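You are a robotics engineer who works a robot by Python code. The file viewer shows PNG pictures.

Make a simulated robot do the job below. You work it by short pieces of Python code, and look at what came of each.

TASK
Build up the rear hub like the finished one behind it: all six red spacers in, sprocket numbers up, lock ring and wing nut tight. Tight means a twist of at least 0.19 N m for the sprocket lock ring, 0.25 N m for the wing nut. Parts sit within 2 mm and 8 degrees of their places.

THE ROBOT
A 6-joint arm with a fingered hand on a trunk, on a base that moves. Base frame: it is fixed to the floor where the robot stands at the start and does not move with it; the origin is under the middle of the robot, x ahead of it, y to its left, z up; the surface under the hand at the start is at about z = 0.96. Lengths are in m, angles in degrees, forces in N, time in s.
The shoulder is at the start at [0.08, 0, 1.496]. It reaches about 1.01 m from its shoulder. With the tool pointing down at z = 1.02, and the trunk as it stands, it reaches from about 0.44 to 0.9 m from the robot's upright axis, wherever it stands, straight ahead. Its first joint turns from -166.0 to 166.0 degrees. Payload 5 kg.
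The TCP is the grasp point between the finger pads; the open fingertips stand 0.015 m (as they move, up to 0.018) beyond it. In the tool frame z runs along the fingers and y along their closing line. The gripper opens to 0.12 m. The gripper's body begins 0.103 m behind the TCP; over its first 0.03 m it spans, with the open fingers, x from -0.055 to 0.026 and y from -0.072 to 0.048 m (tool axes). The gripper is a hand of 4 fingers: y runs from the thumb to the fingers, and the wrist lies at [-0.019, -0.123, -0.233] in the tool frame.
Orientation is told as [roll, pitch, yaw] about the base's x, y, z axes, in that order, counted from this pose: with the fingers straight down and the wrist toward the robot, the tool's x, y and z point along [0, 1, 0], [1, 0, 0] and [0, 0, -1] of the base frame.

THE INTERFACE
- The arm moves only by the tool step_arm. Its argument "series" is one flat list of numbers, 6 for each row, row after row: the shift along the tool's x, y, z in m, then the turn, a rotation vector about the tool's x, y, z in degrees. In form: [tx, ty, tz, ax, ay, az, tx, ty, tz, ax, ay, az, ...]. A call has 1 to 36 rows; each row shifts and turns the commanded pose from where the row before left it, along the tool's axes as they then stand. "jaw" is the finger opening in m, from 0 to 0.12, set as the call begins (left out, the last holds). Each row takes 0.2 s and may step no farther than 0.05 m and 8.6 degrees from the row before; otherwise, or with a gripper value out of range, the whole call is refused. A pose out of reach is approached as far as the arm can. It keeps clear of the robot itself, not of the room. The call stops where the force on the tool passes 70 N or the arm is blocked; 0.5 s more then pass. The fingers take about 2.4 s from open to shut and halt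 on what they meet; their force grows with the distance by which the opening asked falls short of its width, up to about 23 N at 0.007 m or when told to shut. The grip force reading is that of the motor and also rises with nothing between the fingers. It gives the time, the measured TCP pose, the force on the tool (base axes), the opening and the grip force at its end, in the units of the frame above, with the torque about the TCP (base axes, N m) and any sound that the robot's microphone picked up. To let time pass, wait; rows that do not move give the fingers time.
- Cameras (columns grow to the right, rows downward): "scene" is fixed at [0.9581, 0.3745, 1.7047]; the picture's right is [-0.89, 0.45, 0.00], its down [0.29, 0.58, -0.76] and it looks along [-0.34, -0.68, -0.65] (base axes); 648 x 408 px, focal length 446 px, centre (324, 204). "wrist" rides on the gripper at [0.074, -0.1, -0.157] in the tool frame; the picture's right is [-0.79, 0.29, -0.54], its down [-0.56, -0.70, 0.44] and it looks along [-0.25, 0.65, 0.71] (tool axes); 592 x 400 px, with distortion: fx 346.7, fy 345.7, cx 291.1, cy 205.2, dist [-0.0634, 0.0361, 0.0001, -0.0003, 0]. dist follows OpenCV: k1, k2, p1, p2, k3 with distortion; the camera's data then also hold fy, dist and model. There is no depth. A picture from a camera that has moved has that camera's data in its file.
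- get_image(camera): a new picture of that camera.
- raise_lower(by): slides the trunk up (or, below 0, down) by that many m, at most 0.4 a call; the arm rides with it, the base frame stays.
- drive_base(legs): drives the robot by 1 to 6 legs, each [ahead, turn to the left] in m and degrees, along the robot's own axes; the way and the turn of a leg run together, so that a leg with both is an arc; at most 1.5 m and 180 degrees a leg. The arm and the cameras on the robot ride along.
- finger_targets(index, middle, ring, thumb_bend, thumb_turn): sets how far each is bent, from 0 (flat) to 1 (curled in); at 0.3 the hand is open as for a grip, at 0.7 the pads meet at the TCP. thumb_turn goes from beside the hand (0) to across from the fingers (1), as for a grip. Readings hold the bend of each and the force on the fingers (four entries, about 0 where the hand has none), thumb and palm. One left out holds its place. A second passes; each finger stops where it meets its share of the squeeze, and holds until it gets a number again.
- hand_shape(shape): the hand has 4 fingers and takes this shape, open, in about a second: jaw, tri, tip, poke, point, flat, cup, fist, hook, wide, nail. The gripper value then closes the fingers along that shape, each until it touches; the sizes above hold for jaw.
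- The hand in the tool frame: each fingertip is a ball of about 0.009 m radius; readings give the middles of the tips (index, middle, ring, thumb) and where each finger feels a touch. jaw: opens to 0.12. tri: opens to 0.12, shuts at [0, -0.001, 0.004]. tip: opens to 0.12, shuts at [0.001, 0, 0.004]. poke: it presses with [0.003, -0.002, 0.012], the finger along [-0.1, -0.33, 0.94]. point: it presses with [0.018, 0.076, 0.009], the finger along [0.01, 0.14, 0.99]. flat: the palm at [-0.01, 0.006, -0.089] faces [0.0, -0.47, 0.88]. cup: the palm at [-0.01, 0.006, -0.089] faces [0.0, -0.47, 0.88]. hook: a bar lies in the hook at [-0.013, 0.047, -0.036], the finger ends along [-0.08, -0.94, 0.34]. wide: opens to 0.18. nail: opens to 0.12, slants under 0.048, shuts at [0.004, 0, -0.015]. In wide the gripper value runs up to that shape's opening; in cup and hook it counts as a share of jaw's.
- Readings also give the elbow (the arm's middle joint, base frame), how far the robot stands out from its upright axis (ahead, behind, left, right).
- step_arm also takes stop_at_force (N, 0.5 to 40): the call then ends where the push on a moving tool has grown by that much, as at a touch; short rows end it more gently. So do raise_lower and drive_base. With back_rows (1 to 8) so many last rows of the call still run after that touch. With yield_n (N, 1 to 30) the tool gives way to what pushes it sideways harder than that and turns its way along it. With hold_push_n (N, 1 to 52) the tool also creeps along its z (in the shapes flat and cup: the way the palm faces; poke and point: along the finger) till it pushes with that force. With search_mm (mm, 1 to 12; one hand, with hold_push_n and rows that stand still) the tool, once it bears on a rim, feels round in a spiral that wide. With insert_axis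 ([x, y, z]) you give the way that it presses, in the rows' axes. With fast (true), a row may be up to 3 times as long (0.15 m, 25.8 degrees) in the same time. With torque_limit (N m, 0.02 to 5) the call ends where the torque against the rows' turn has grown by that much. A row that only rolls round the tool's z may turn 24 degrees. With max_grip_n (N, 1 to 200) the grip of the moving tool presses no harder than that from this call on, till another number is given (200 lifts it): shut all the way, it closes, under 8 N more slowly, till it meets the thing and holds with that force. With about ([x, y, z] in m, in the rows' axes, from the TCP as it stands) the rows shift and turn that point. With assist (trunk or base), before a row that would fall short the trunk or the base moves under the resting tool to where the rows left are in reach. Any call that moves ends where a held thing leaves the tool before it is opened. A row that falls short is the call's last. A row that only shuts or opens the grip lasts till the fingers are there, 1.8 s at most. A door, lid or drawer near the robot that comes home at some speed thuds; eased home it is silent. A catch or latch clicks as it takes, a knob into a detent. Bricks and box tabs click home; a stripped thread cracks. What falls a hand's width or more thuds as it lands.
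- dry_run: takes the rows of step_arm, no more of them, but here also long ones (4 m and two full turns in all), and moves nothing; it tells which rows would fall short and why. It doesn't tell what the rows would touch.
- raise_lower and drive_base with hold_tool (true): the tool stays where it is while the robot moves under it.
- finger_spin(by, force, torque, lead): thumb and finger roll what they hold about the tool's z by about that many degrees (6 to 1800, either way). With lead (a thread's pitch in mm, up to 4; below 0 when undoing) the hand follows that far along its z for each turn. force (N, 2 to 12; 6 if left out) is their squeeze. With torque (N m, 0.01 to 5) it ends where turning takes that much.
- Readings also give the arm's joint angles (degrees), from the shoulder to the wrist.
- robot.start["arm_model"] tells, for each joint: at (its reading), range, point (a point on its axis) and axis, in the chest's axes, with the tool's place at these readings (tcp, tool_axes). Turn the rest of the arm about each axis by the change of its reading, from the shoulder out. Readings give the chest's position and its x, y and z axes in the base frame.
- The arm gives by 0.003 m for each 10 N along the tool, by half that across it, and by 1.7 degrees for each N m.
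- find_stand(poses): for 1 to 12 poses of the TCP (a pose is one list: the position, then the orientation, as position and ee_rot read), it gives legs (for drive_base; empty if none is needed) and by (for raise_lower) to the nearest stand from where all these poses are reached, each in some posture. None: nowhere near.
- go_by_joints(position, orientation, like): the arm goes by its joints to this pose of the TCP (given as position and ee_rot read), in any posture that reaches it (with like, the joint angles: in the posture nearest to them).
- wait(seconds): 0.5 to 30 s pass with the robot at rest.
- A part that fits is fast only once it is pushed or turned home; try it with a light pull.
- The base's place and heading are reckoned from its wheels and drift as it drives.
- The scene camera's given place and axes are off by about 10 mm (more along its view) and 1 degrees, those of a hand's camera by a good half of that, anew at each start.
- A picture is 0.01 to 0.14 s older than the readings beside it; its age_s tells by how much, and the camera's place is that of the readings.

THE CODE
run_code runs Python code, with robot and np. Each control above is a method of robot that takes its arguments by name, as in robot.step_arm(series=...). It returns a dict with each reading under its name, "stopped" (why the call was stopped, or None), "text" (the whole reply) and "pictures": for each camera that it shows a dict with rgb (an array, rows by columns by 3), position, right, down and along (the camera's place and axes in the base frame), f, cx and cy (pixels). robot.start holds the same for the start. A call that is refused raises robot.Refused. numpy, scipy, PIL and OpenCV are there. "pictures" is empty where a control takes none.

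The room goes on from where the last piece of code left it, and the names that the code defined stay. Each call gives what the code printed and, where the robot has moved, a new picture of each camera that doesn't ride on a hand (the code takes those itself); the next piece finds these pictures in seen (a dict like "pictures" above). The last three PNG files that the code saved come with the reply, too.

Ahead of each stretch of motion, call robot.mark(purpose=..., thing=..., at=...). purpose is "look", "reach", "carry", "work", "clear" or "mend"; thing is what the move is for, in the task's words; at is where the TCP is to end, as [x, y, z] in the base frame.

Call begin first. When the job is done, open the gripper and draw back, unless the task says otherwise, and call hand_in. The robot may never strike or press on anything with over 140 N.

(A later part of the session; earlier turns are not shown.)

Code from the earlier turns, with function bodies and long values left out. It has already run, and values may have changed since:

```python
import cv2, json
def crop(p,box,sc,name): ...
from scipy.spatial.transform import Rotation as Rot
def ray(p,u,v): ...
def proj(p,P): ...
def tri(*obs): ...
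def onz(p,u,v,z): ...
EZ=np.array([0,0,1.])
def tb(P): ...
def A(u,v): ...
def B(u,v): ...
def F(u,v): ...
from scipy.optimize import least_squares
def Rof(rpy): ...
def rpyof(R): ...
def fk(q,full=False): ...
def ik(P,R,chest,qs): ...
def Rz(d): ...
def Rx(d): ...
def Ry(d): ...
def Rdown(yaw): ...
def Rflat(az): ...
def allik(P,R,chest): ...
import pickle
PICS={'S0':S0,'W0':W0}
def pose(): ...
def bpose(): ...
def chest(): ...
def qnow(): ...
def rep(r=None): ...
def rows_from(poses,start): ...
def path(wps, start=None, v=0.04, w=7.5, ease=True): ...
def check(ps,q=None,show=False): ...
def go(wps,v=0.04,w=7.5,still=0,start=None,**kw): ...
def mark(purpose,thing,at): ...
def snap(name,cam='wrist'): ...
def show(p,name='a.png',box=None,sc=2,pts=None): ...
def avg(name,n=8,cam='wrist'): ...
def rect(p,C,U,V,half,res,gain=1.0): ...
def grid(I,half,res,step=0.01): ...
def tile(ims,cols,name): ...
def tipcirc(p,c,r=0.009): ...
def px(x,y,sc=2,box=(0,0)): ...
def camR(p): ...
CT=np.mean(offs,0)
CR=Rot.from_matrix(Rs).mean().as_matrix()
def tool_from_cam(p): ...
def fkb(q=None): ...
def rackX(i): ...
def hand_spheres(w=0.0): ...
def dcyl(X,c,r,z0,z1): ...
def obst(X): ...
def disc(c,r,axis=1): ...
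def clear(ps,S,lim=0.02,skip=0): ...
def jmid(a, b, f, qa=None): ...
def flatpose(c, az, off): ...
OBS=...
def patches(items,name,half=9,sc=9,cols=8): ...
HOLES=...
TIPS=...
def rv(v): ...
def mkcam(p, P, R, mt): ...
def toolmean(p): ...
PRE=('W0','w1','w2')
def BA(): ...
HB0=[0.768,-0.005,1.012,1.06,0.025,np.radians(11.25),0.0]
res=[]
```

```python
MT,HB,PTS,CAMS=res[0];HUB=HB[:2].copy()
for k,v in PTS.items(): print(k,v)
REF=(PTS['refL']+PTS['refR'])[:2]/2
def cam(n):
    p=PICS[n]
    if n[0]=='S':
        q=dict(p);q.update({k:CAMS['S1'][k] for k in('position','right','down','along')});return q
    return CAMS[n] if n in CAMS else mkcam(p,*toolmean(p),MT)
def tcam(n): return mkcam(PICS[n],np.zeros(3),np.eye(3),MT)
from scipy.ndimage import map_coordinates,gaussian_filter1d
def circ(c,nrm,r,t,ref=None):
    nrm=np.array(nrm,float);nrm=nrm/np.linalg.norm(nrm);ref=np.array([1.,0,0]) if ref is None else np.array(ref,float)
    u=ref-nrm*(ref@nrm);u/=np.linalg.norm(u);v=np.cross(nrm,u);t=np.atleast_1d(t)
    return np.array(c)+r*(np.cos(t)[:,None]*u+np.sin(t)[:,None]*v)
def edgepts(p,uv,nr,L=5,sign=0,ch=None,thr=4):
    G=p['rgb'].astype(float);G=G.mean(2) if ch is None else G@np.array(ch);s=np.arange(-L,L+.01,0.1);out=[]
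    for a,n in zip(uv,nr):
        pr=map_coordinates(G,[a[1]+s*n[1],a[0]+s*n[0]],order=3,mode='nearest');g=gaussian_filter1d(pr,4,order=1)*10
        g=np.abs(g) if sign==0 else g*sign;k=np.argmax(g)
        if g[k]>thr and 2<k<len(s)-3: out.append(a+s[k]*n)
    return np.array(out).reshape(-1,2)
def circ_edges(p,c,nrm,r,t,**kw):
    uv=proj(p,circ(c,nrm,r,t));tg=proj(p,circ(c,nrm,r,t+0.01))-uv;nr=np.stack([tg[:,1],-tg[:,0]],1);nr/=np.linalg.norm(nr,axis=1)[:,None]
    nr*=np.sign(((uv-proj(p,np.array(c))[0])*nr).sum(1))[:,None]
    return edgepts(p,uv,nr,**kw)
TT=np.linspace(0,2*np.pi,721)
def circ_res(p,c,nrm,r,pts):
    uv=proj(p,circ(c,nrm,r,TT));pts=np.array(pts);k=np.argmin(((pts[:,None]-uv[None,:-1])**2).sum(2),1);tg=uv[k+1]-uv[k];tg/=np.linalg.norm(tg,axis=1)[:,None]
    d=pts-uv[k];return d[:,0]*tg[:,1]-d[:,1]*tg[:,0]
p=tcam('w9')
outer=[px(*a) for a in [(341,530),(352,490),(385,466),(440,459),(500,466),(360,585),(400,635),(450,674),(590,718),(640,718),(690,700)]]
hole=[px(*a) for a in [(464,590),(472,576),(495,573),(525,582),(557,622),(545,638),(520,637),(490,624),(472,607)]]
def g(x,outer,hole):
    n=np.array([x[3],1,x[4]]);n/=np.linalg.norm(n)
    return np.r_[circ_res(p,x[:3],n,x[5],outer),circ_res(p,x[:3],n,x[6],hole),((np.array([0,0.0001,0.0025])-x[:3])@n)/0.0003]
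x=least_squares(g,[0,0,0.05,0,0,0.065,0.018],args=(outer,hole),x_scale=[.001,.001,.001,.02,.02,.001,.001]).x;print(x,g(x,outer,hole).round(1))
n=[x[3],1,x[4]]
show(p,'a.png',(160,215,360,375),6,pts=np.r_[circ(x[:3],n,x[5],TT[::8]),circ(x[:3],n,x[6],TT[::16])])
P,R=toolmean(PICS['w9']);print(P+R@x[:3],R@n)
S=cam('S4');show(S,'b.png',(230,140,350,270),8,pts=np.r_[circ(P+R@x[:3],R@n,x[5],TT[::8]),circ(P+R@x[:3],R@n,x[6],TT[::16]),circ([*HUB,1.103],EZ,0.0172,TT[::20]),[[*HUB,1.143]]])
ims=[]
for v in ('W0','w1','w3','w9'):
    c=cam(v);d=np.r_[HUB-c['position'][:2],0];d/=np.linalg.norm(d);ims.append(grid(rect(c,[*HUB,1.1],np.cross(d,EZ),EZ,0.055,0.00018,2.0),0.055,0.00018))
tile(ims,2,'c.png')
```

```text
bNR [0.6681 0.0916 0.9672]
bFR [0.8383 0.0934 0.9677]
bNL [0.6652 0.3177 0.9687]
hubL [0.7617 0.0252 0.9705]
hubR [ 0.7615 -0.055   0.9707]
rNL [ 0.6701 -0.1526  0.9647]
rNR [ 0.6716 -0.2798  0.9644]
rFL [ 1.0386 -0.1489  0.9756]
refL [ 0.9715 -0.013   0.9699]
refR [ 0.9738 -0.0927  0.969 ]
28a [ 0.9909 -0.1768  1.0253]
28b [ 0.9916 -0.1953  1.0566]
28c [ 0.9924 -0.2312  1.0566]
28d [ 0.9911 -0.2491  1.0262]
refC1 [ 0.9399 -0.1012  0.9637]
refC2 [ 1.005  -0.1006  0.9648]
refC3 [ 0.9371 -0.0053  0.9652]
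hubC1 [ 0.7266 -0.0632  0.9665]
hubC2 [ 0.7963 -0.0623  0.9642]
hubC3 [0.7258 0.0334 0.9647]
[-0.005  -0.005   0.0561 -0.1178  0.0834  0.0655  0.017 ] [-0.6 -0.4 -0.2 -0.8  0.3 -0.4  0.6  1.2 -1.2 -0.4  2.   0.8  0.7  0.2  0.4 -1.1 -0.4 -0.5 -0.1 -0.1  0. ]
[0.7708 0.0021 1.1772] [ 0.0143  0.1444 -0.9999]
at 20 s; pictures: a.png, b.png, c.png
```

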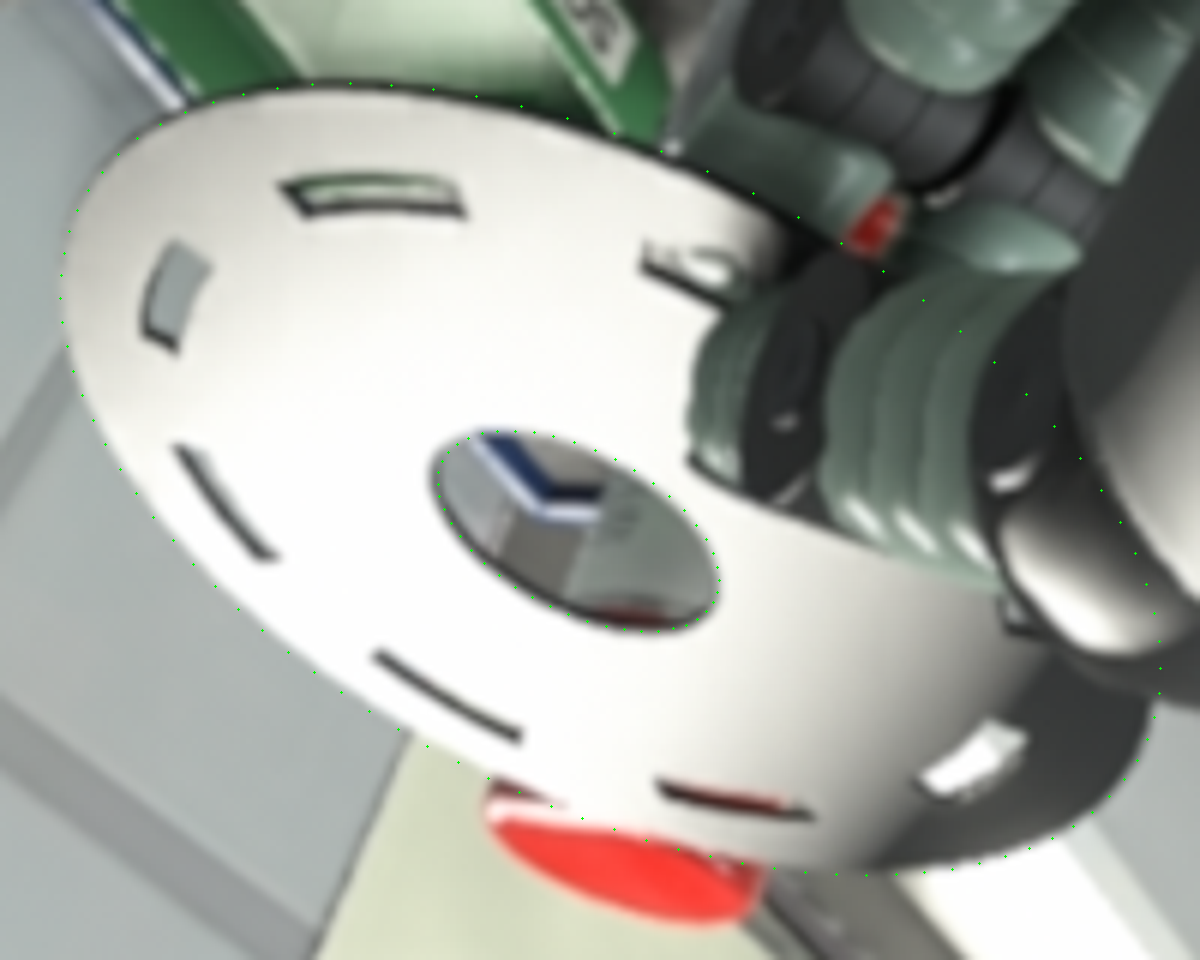

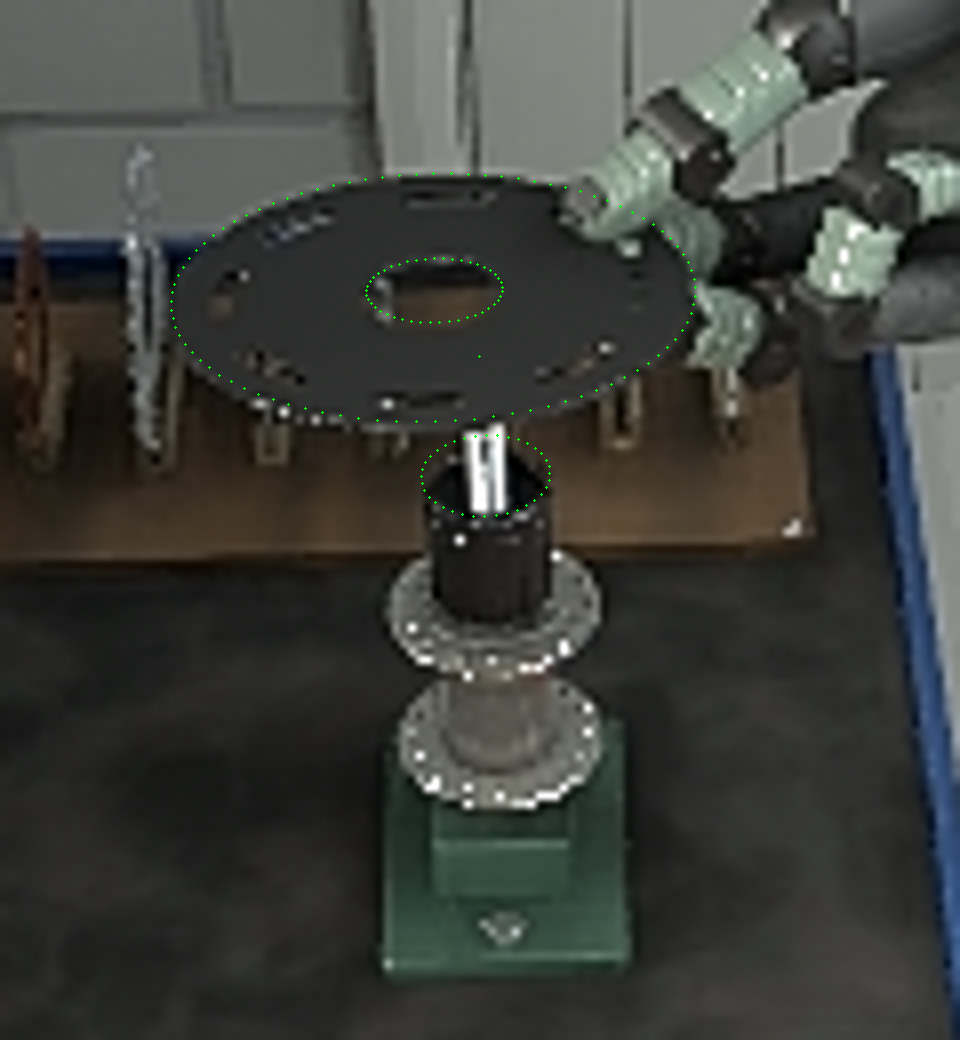

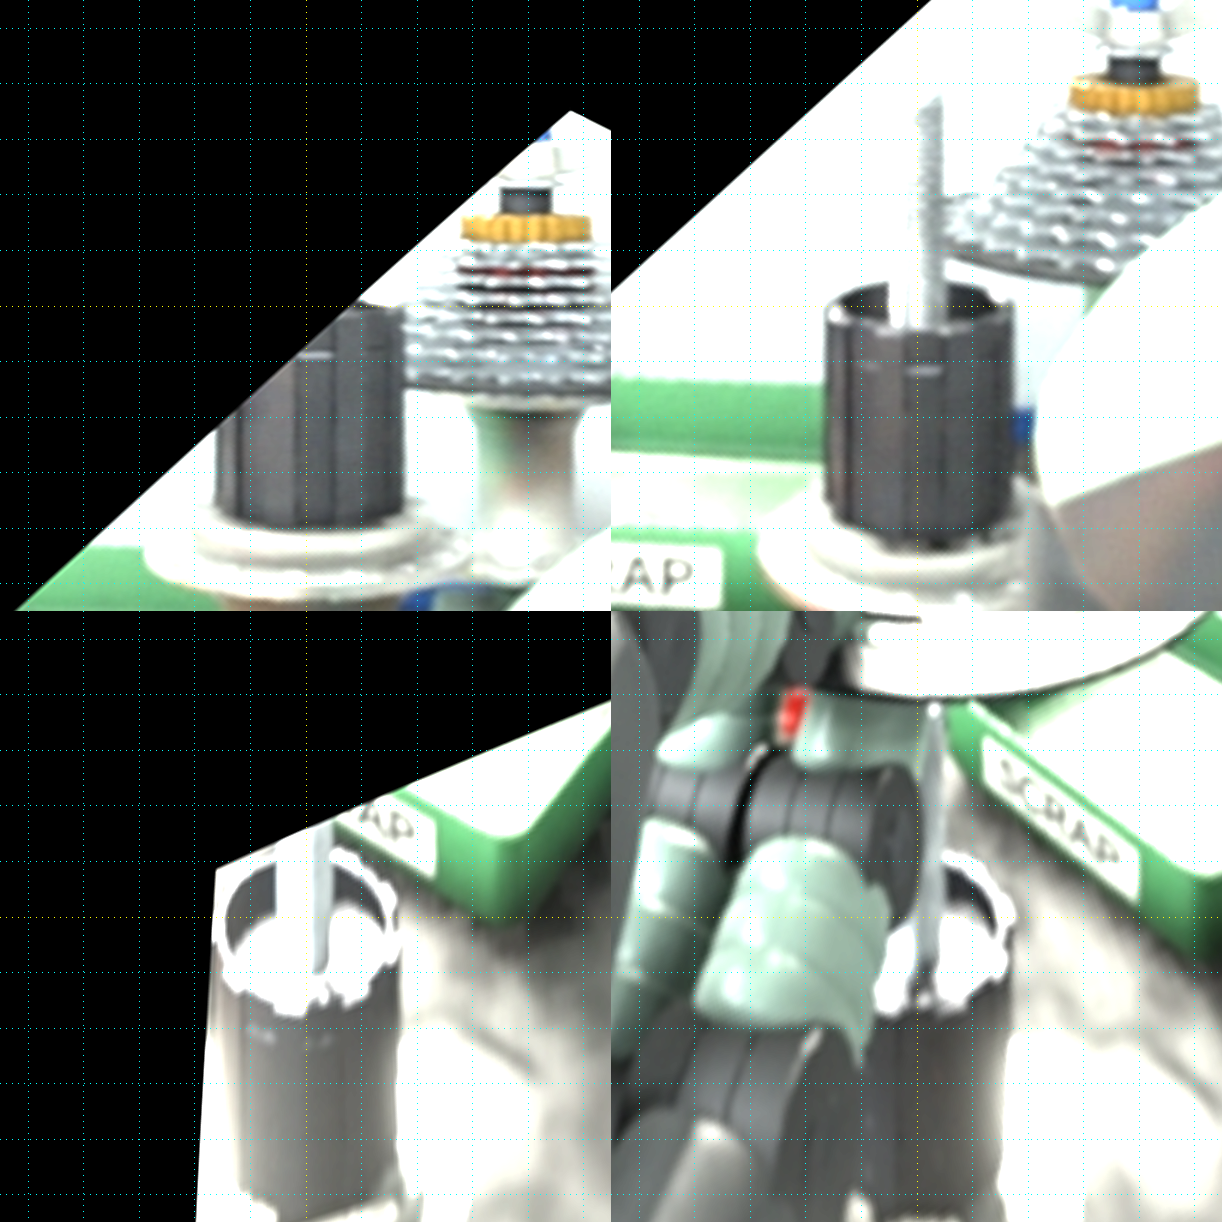

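```python
ZB=1.099
def level(nt,R):
    n=R@np.array(nt,float);n/=np.linalg.norm(n);n*=np.sign(n[2]);ax=np.cross(n,EZ);s=np.linalg.norm(ax)
    return rv(ax/s*np.arcsin(s))@R if s>1e-9 else R
def held_at(c,ct,R): return np.array(c)-R@np.array(ct),R
def now():
    p=snap('tmp');return toolmean(p)
ct=x[:3].copy();nt=np.array([x[3],1,x[4]])
P,R=now();RL=level(nt,R)
wps=[held_at([*HUB,1.155],ct,RL),held_at([*HUB,1.135],ct,RL),held_at([*HUB,ZB+0.006],ct,RL)]
r=go(wps,v=0.018,w=5,still=1,start=(P,R));print(r['fingertips'])
p=avg('w10');P,R=toolmean(p);print(P+R@ct,R@nt)
c=cam('w10');show(c,'a.png',(200,250,320,350),9,pts=np.r_[circ(P+R@ct,R@nt,0.0175,TT[::16]),circ([*HUB,ZB],EZ,0.0172,TT[::8])])
show(c,'c.png')
S=avg('S5',cam='scene');show(S,'b.png',(240,160,350,270),8)
```

```text
rows 6 margin [128.  55.  17. 119.  23.  44.] err 0.0 maxstep [0. 1. 2. 3. 2. 3.] end [ 35. -11. 124.  41. -84. 118.]
t 21.7 P [ 0.7148 -0.0471  1.1074] rpy [ 56.6  81.9 -93.6] F [-0.4 -0.2 -0.4] T [ 0.001  0.022 -0.01 ] w 0.0002 gf 23.0 ff [10.2, 11.1, 0.1, 0.1, 21.0, 0.0] q [35.7, -11.2, 0.0, 123.9, 40.7, -84.4, 117.9] stop None 
[[0.0108, 0.0088, 0.0044], [-0.0117, 0.0073, 0.0041], [-0.0332, -0.0056, -0.0782], [0.0009, -0.0071, 0.0033]]
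[ 0.76   -0.0147  1.1065] [ 0.0046  0.0009 -1.0103]
at 22 s; pictures: scene, a.png, c.png, b.png
```

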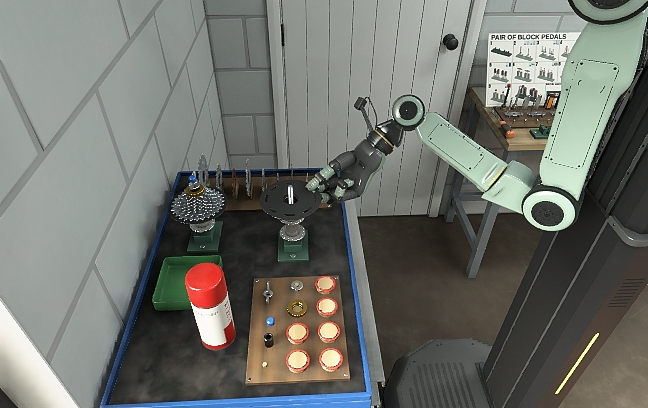

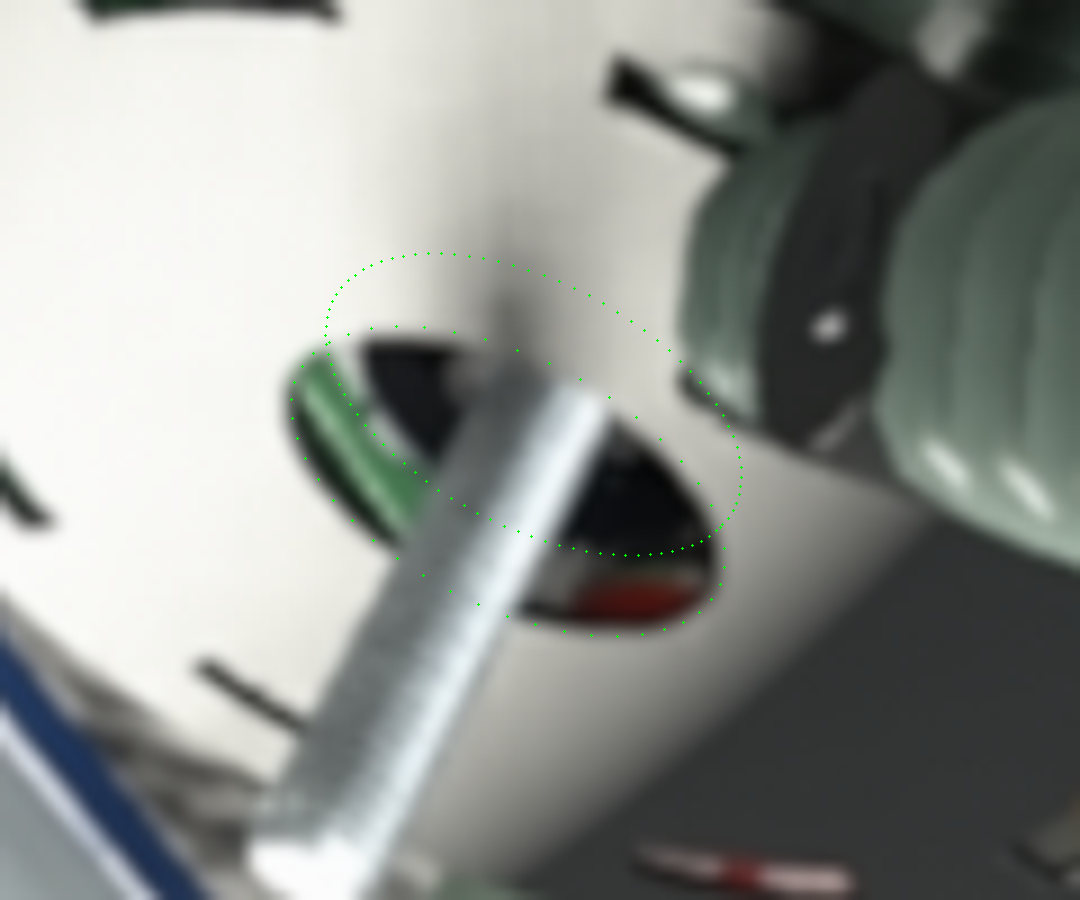

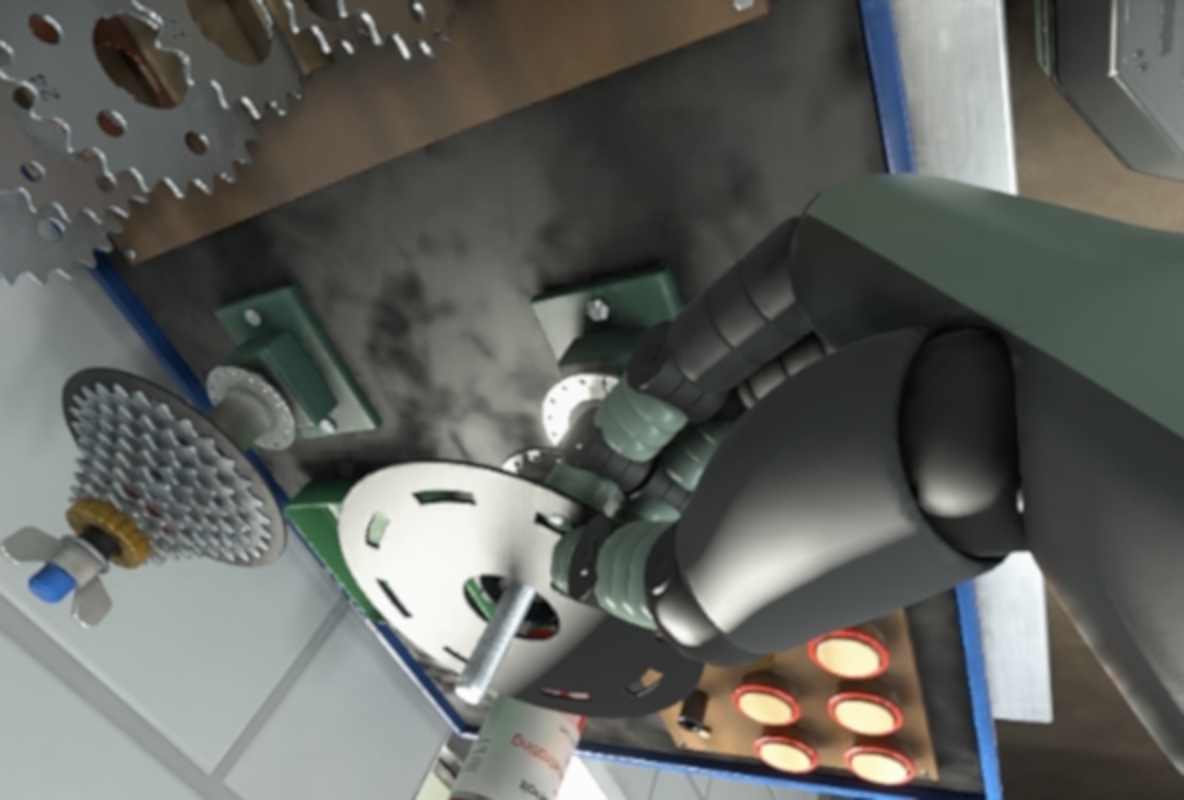

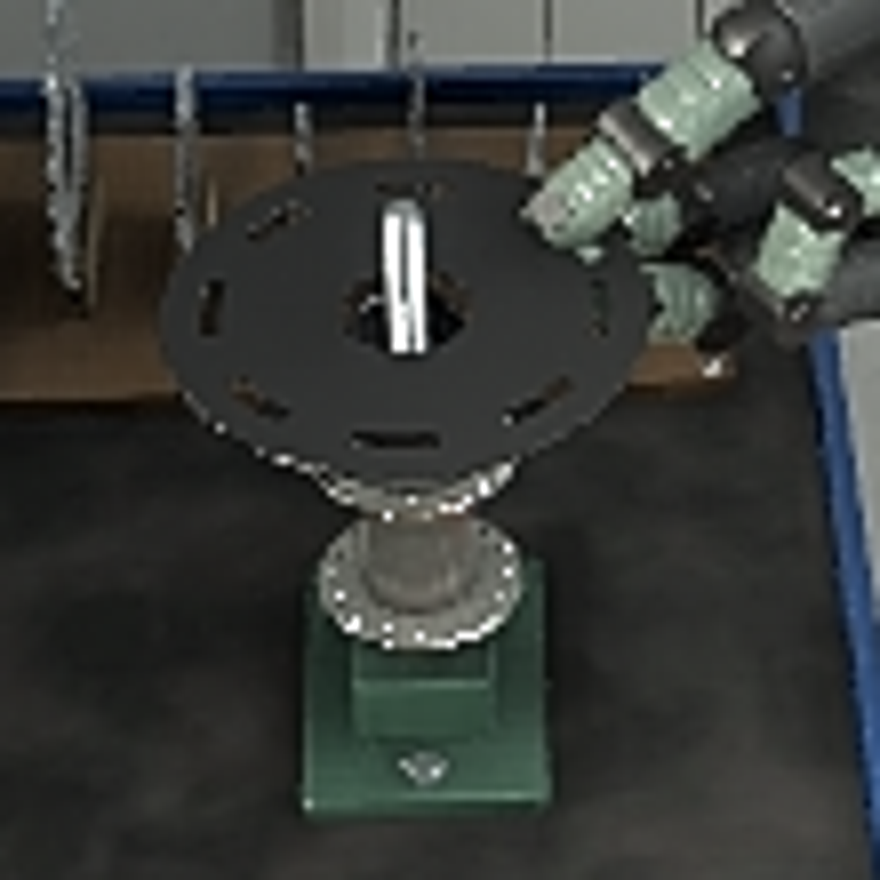

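```python
for k,a in dict(hubR=(598,310),refR=(252,317),refL=(328,425),bNL=(925,773),hubC2=(532,301),refC2=(217,313),refC3=(381,428)).items(): OBS[k]['w10']=px(*a)
OBS['28a']['w10']=px(55,229)
def blob(p,uv,R=4,sign=1):
    G=p['rgb'].astype(float).mean(2)*sign;u,v=uv
    for it in range(3):
        yy,xx=np.mgrid[int(v)-R-1:int(v)+R+3,int(u)-R-1:int(u)+R+3];ok=(yy>=0)&(xx>=0)&(yy<G.shape[0])&(xx<G.shape[1])&(np.hypot(xx-u,yy-v)<=R)
        g=G[yy[ok],xx[ok]];lo,hi=np.percentile(g,25),g.max();w_=np.clip((g-lo)/(hi-lo)-0.3,0,0.4);u,v=(w_*xx[ok]).sum()/w_.sum(),(w_*yy[ok]).sum()/w_.sum()
    return (u,v)
for k,R_ in (('hubR',8),('refR',6),('refL',6)):
    b=blob(PICS['w10'],OBS[k]['w10'],R_);print(k,np.array(b)-OBS[k]['w10']);
patches([(k,'w10',o['w10']) for k,o in OBS.items() if 'w10' in o],'a.png')
HB0=HB.copy();MT2,HB2,PTS2,CAMS2=BA()
c=CAMS2['w10'];show(c,'b.png',(215,270,300,360),10,pts=np.r_[circ([*HB2[:2],ZB],EZ,0.0172,TT[::8]),circ([*HB2[:2],1.139],EZ,0.005,TT[::20])])
show(c,'c.png',(30,0,130,80),10)
```

```text
hubR [ 0.2071 -0.1267]
refR [-0.1156 -0.2092]
refL [-0.605   1.1635]
cost 35.21169781738111 ([(('refC1', 'w9'), np.float64(-1.9))], np.float64(0.5021974744255653))
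mount [ 0.1929 -0.6124  7.2765 -5.328   7.7854 -7.4274] sd [0.5456 1.0787 1.0857 1.5346 1.6195 2.1599]
scene [ 0.0885 -0.2344  4.9795 -5.5063  6.1409  5.5681] drift [-2.5174 -1.0719 -8.1195]
hub [ 0.7611 -0.0144  1.0071  1.0574  0.0255  0.0096  0.0054] sd [1.3246 0.9771 1.8161 1.6104]
W0 [ 0.2 -0.4  0.2  0.3 -0.8 -0.8]
w1 [-0.3  0.  -0.4 -0.5  0.7  0.2]
w10 [ 0.2 -0.4  0.1 -0.2 -0.2 -0.3]
w2 [ 0.1  0.4  0.3  0.3 -0.3  0.6]
w3 [ 0.1  0.1 -0.1  0.9 -0.2 -0. ]
w5 [-0.2 -0.3 -0.3 -0.9  0.7 -0. ]
w6 [ 0.2 -0.4  0.1 -0.4 -0.2 -0. ]
w7 [-0.2  0.5 -0.2  0.3  0.1 -0.1]
w9 [ 0.   0.5  0.2  0.3 -0.1  0.7]
at 22 s; pictures: a.png, b.png, c.png
```

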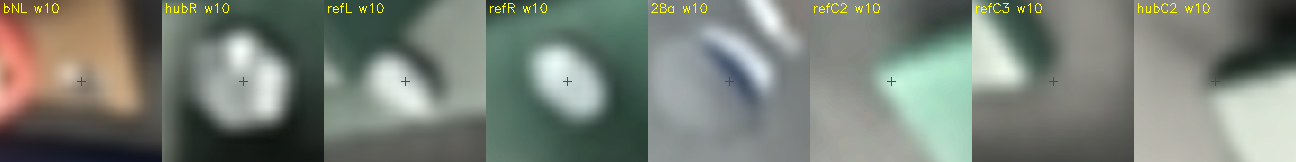

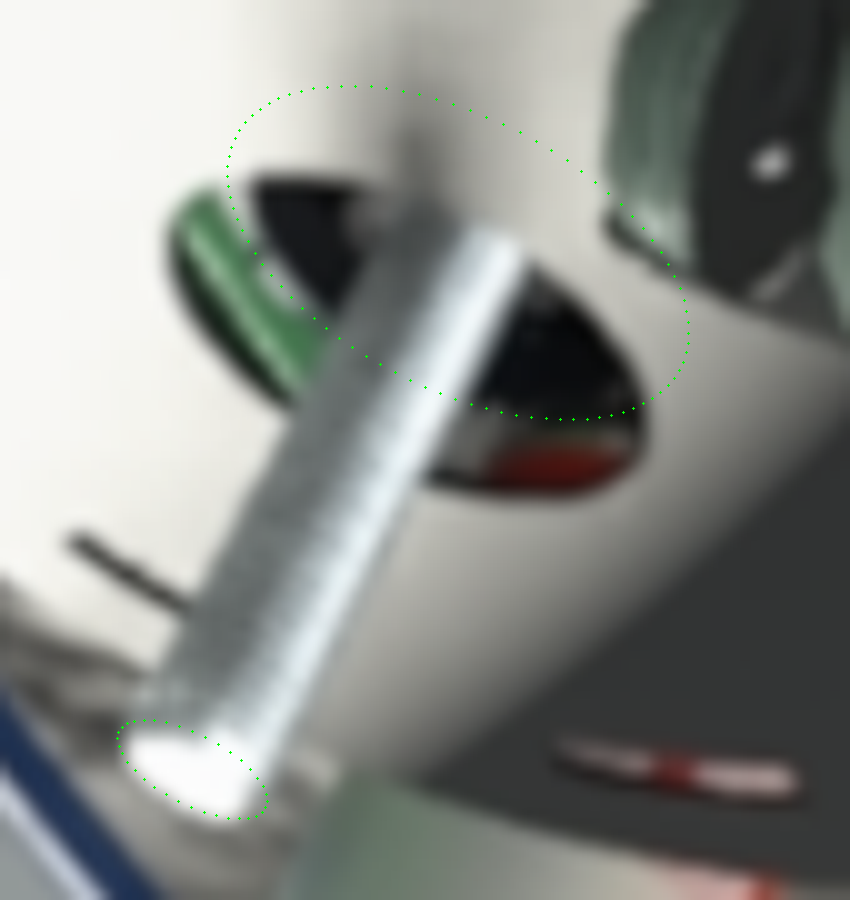

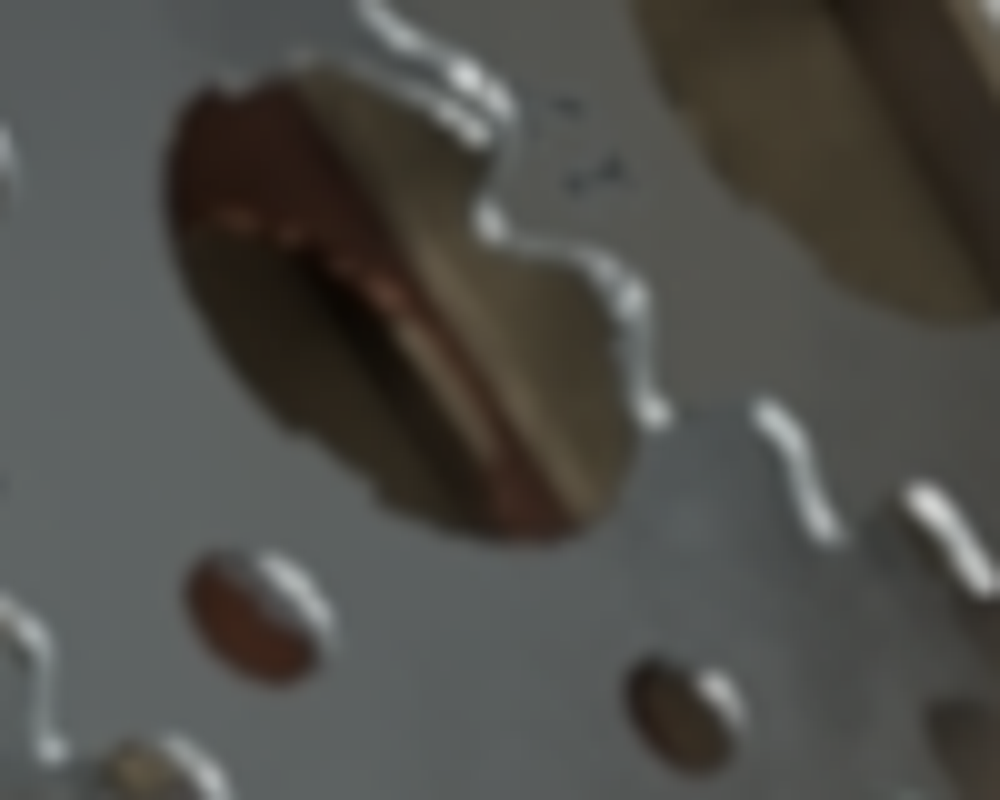

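```python
MT,HB,PTS,CAMS=MT2,HB2,PTS2,CAMS2;HUB=HB[:2].copy()
p=tcam('w10')
n=np.array([x[3],1,x[4]])
eo=circ_edges(p,x[:3],n,0.0655,TT[::6],sign=-1,L=4,thr=15);eh=circ_edges(p,x[:3],n,0.0175,TT[::10],sign=1,L=3,thr=15)
eo=eo[(eo[:,0]<270)&(eo[:,1]<320)]
outer2=list(eo)+[px(*a) for a in [(560,712),(600,717),(640,716),(690,697)]]
s=least_squares(g,x,args=(outer2,eh),x_scale=[.001,.001,.001,.02,.02,.001,.001],loss='soft_l1',f_scale=0.5);x2=s.x;print(x2,np.std(s.fun),len(eo),len(eh))
ct=x2[:3];nt=np.array([x2[3],1,x2[4]])
c=CAMS['w10'];Rt=camR(c)@(CR@rv(MT[3:])).T;Pt=c['position']-Rt@(CT+MT[:3]);print('disc',Pt+Rt@ct,Rt@nt)
show(p,'a.png',(160,215,360,375),6,pts=np.r_[circ(ct,nt,x2[5],TT[::8]),circ(ct,nt,x2[6],TT[::16])])
```

```text
[-0.0057 -0.004   0.0594 -0.0999  0.0626  0.0666  0.0176] 0.33104753809085363 49 61
disc [ 0.7628 -0.0131  1.1053] [-0.0043 -0.0248 -1.0066]
at 22 s; pictures: a.png
```

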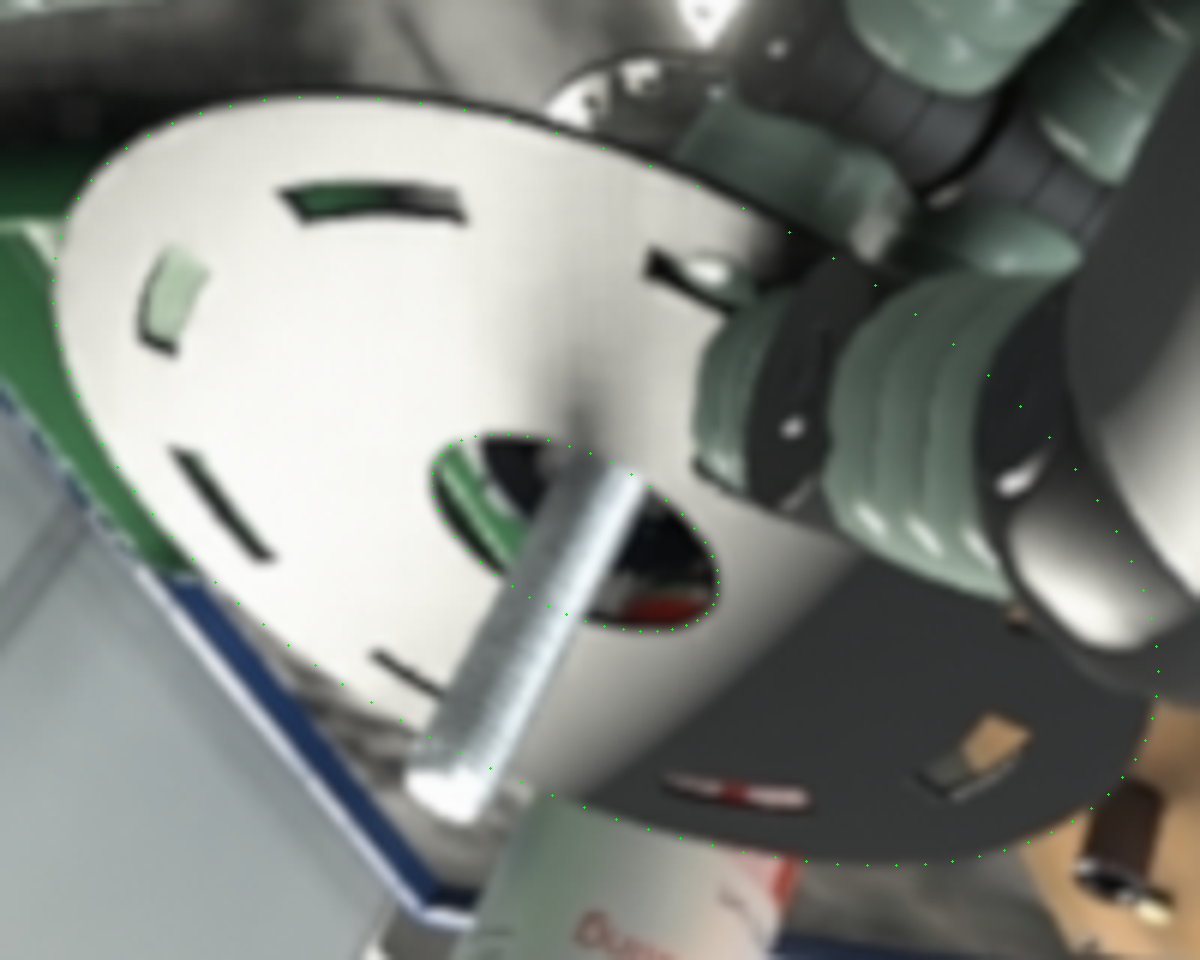

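```python
def rel(dlist,R=None,**kw):
    # rows given as shifts in the bench frame
    R=bpose()[1] if R is None else R;rw=[]
    for d in dlist: rw+=[float(a) for a in R.T@np.array(d,float)]+[0.,0.,0.]
    return rep(robot.step_arm(series=rw,**kw))
ct=np.array([-0.0054,-0.0044,0.058])
mark('carry','spoke guard',bpose()[0]-[0,0,0.043])
r=rel([[-0.0006,-0.0006,-0.003]]+[[0,0,-0.003]]*3+[[0,0,-0.005]]*7,stop_at_force=3);print(r['text'])
p=avg('w11',4);P,R=toolmean(p);print(P+R@ct)
show(p,'a.png',(160,215,360,375),6)
S=avg('S6',4,cam='scene');show(S,'b.png',(240,160,350,270),8)
```

```text
t 24.7 P [ 0.714  -0.0479  1.0607] rpy [ 57.   82.1 -93.4] F [ 0.8 -1.6  2. ] T [ 0.016 -0.037  0.   ] w 0.0002 gf 23.6 ff [9.6, 10.8, 0.1, 0.1, 22.3, 0.0] q [35.7, -12.6, 0.0, 117.2, 41.6, -78.2, 112.5] stop stopped in row 11: the force on the tool changed by as much as was asked; the commanded pose now lies on the row's line, as far along as the tool got 
clock: 24.7
position: [0.6345, -0.3308, 1.0607]
ee_rot: [57.0, 82.1, -117.1]
ft_force: [0.1, -1.8, 2.0]
ft_torque: [0.0, -0.04, 0.0]
width: 0.0002
gripper_force: 23.6
shape: tri
bend: [0.69, 0.71, 1.0, 0.71, 1.0]
finger forces: [9.6, 10.8, 0.1, 0.1, 22.3, 0.0]
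fingertips: [[0.0111, 0.0081, 0.0046], [-0.0117, 0.0073, 0.0041], [-0.0332, -0.0056, -0.0782], [-0.0011, -0.0081, 0.0029]]
touch: [[0.0122, 0.0021, 0.0045], [-0.0105, -0.0001, 0.0029], -, [-0.001, -0.002, 0.0047]]
joint angles: [35.7, -12.6, 0.0, 117.2, 41.6, -78.2, 112.5]
elbow: [0.2386, -0.0272, 1.1527]
joints allow a turn about the tool's z of: [80.0, -10.0]
trunk travel left (down, up): [-0.835, 0.005]
robot x, y, heading: [0.1881, -0.0406, -23.7]
stands out: [0.55, 0.296, 0.338, 0.338]
chest position: [0.1894, -0.0393, 1.5558]
chest axes: [[0.9162, -0.4008, 0.0], [0.4008, 0.9162, 0.0001], [-0.0001, 0.0, 1.0]]
stopped in row 11: the force on the tool changed by as much as was asked; the commanded pose now lies on the row's line, as far along as the tool got
[ 0.7611 -0.014   1.059 ]
at 25 s; pictures: scene, a.png, b.png
```

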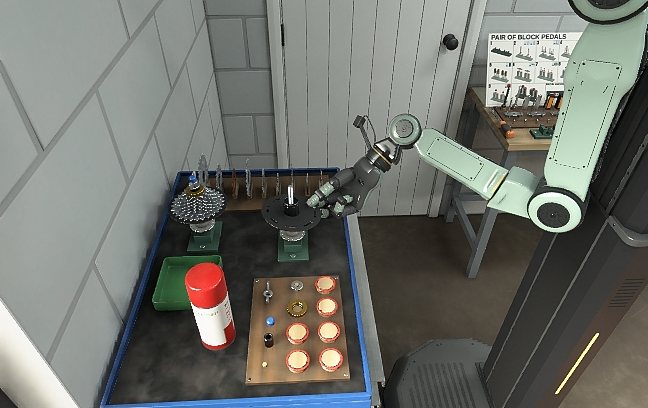

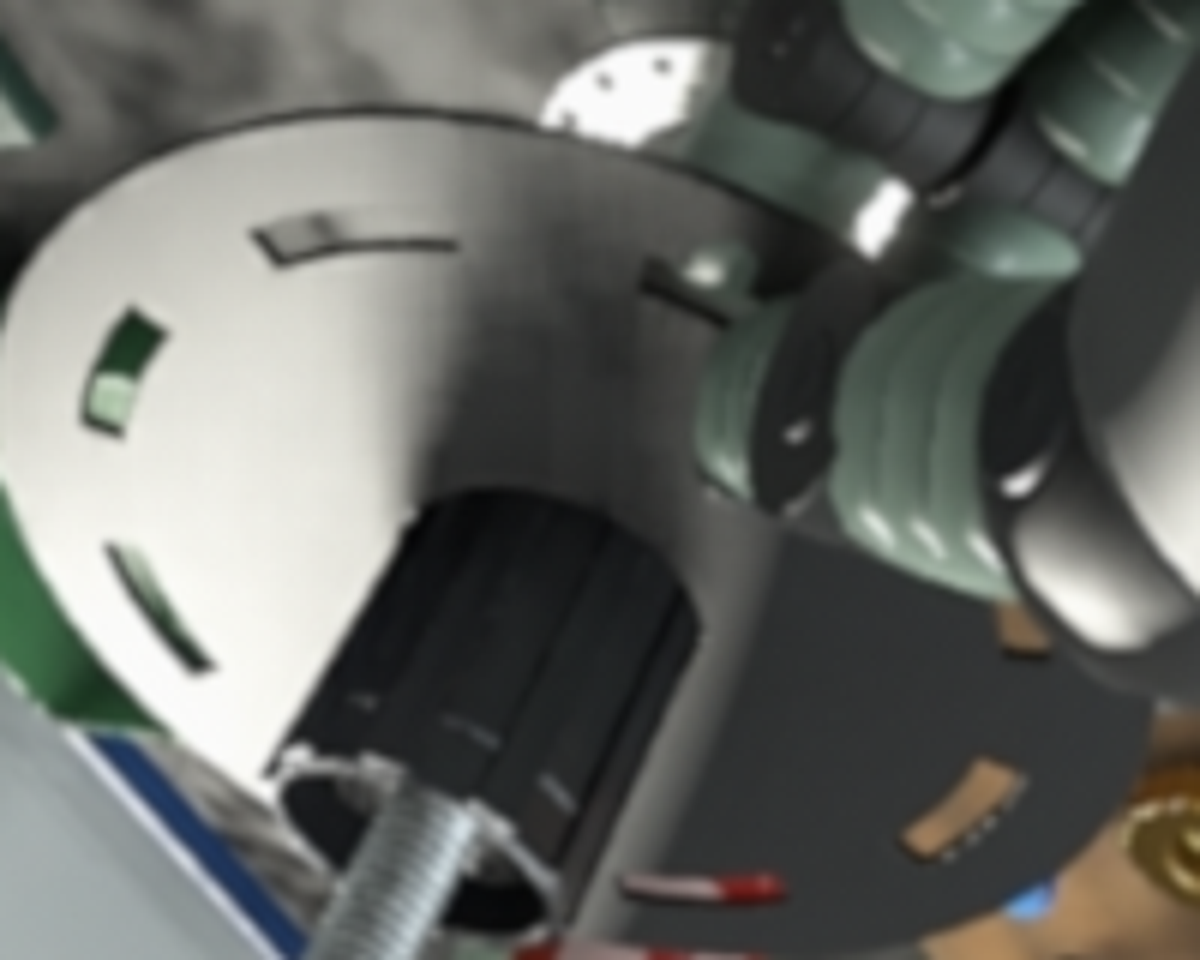

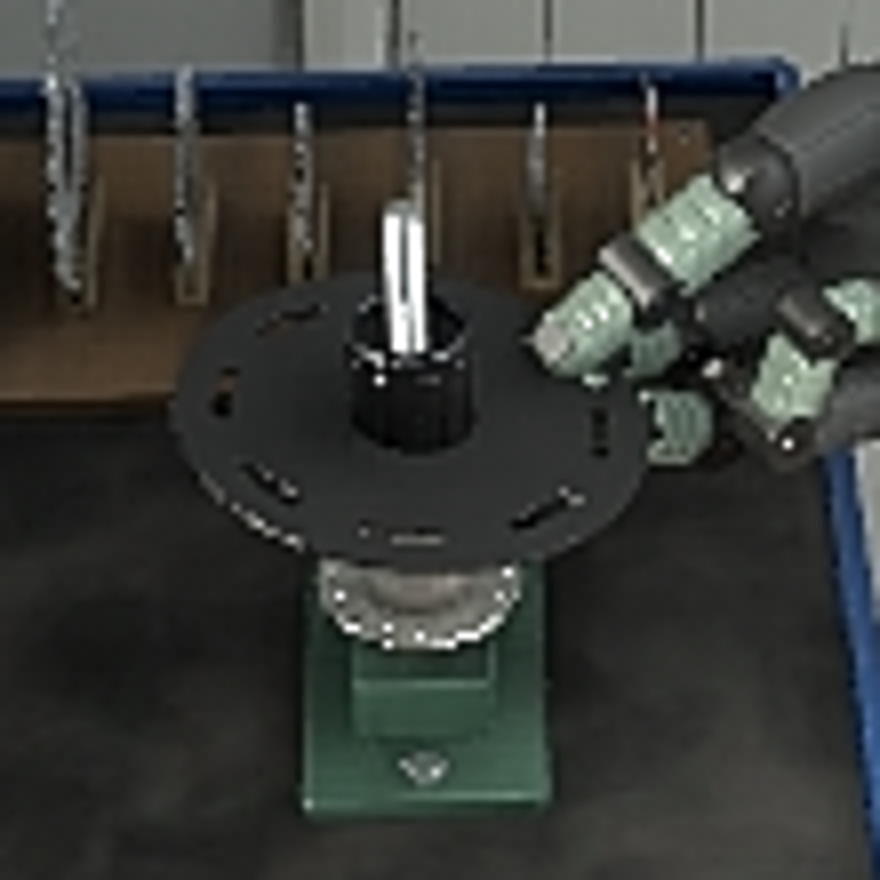

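```python
P,R=now();zt=R[:,2].copy();zt[2]=0;zt/=np.linalg.norm(zt)
mark('clear','spoke guard',P-0.04*zt+[0,0,0.003])
r=rel([[0,0,0.003],[0,0,0],-0.008*zt,-0.016*zt,-0.016*zt],jaw=0.022);print(r['fingertips'])
p=avg('w12');show(p,'a.png')
def unwrap(c,r,a0,a1,z0,z1,res=0.00008,gain=3,C=None):
    C=HUB if C is None else C
    an=np.radians(np.arange(a0,a1,np.degrees(res/r)));z=np.arange(z1,z0,-res)
    X=np.stack(np.broadcast_arrays(C[0]+r*np.cos(an)[None],C[1]+r*np.sin(an)[None],z[:,None]),-1)
    uv=proj(c,X.reshape(-1,3)).reshape(len(z),len(an),2).astype(np.float32)
    I=np.clip(255*(cv2.remap(c['rgb'],uv[...,0],uv[...,1],cv2.INTER_CUBIC)/255.*gain)**0.9,0,255).astype(np.uint8)
    for a in range(int(np.ceil(a0/20)*20),int(a1),20):
        k=int(np.radians(a-a0)*r/res);I[::8,k]=(0,255,255);cv2.putText(I,str(a),(k+2,12),0,0.45,(255,255,0),1)
    return I
tile([unwrap(cam(v),0.017,100,330,1.075,1.103,gain=gn) for v,gn in (('W0',2.5),('w1',2.5),('w11',5),('w12',4))],1,'b.png')
```

```text
t 26.8 P [ 0.6793 -0.0678  1.064 ] rpy [ 56.4  81.9 -94. ] F [-0.4  0.5  0.4] T [-0.036  0.006  0.   ] w 0.023 gf 0.0 ff [0.0, 0.0, 0.1, 0.1, 0.0, 0.1] q [43.3, -14.7, 0.0, 119.4, 44.3, -83.4, 107.1] stop None 
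[[0.0109, 0.02, 0.0048], [-0.0118, 0.0195, 0.004], [-0.0331, -0.0081, -0.0656], [-0.0002, -0.0216, 0.0033]]
at 27 s; pictures: scene, a.png, b.png
```

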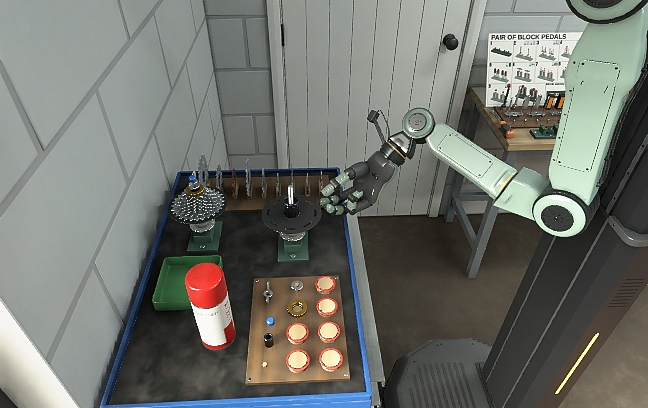

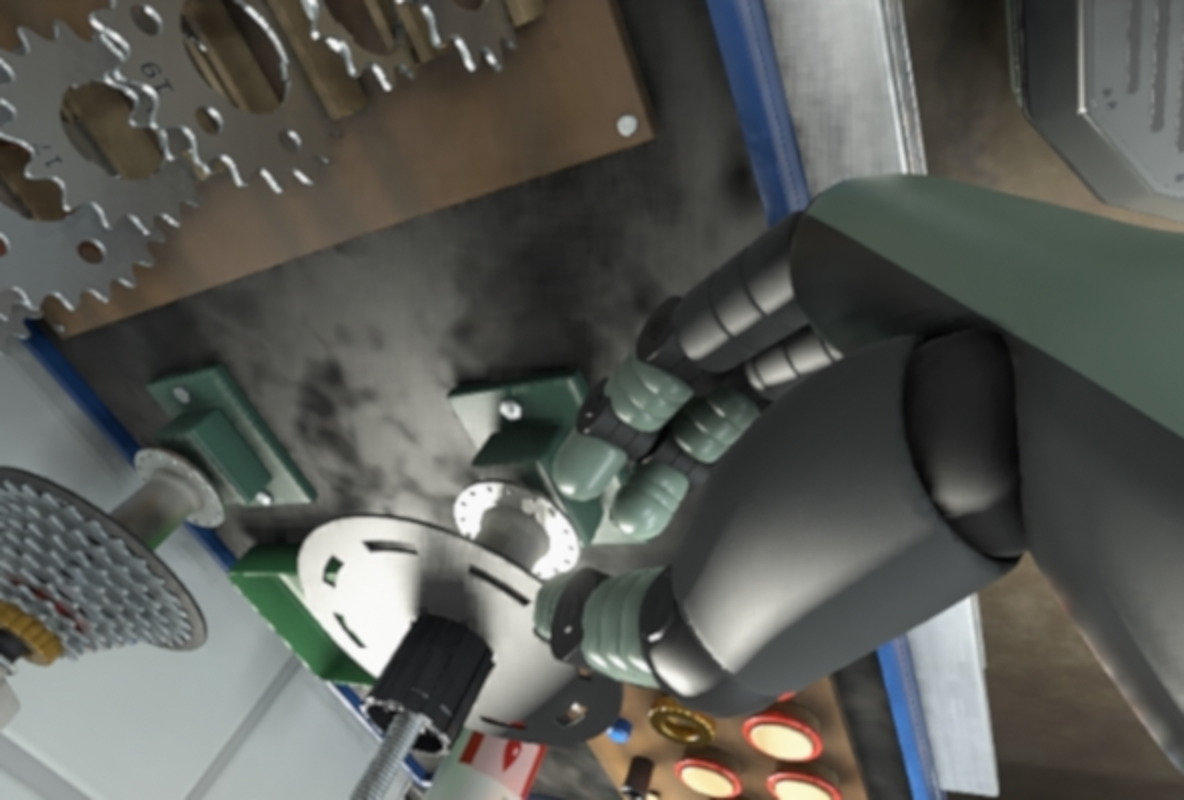

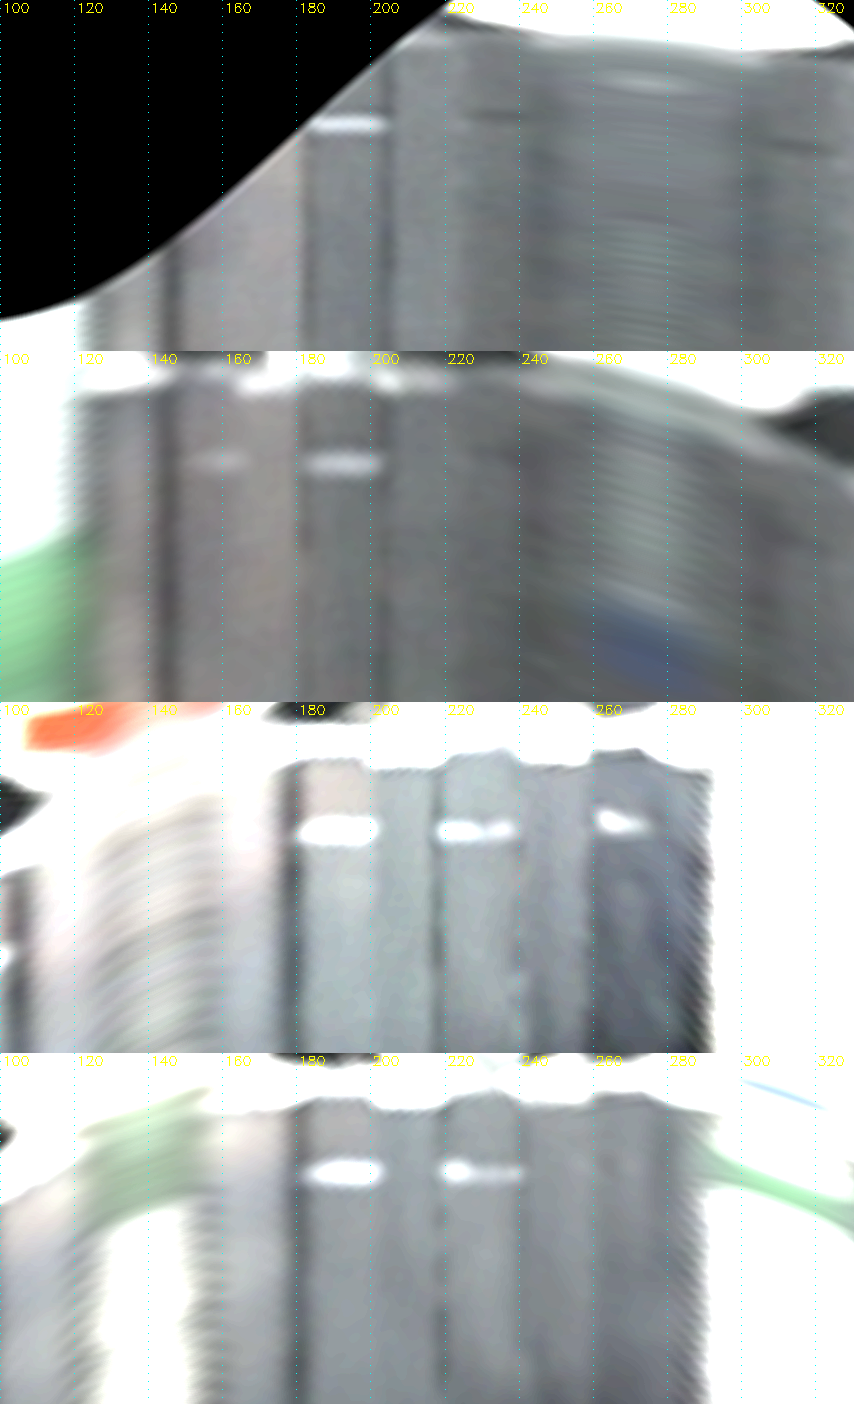

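```python
def polar(I,res,step=30,r=0.0175):
    I=I.copy();n=I.shape[0]
    for a in range(0,360,10):
        t=np.radians(a);L=0.003 if a%step==0 else 0.001
        f=lambda q:(int(n/2+q/res*np.cos(t)),int(n/2-q/res*np.sin(t)))
        cv2.line(I,f(r+0.003),f(r+0.003+L),(0,255,255),1)
    return I
ims=[]
for v,i,z in (('w10',5,1.019),('w12',4,1.005),('w12',2,1.009),('w7',8,1.026),('w5',8,1.026),('W0',0,1.001)):
    ims.append(polar(rect(cam(v),[0.6885+0.0378*i-0.001,-0.2135,z],[0,-1,0],[0,0,1],0.04,0.00016,2.0),0.00016))
tile(ims,3,'a.png')
tile([polar(rect(cam(v),[*REF,1.067],[0,-1,0],[1,0,0],0.075,0.00022,1.2),0.00022,r=0.064) for v in ('w5','w6','w7','w10')],2,'b.png')
```

```text
at 27 s; pictures: a.png, b.png
```

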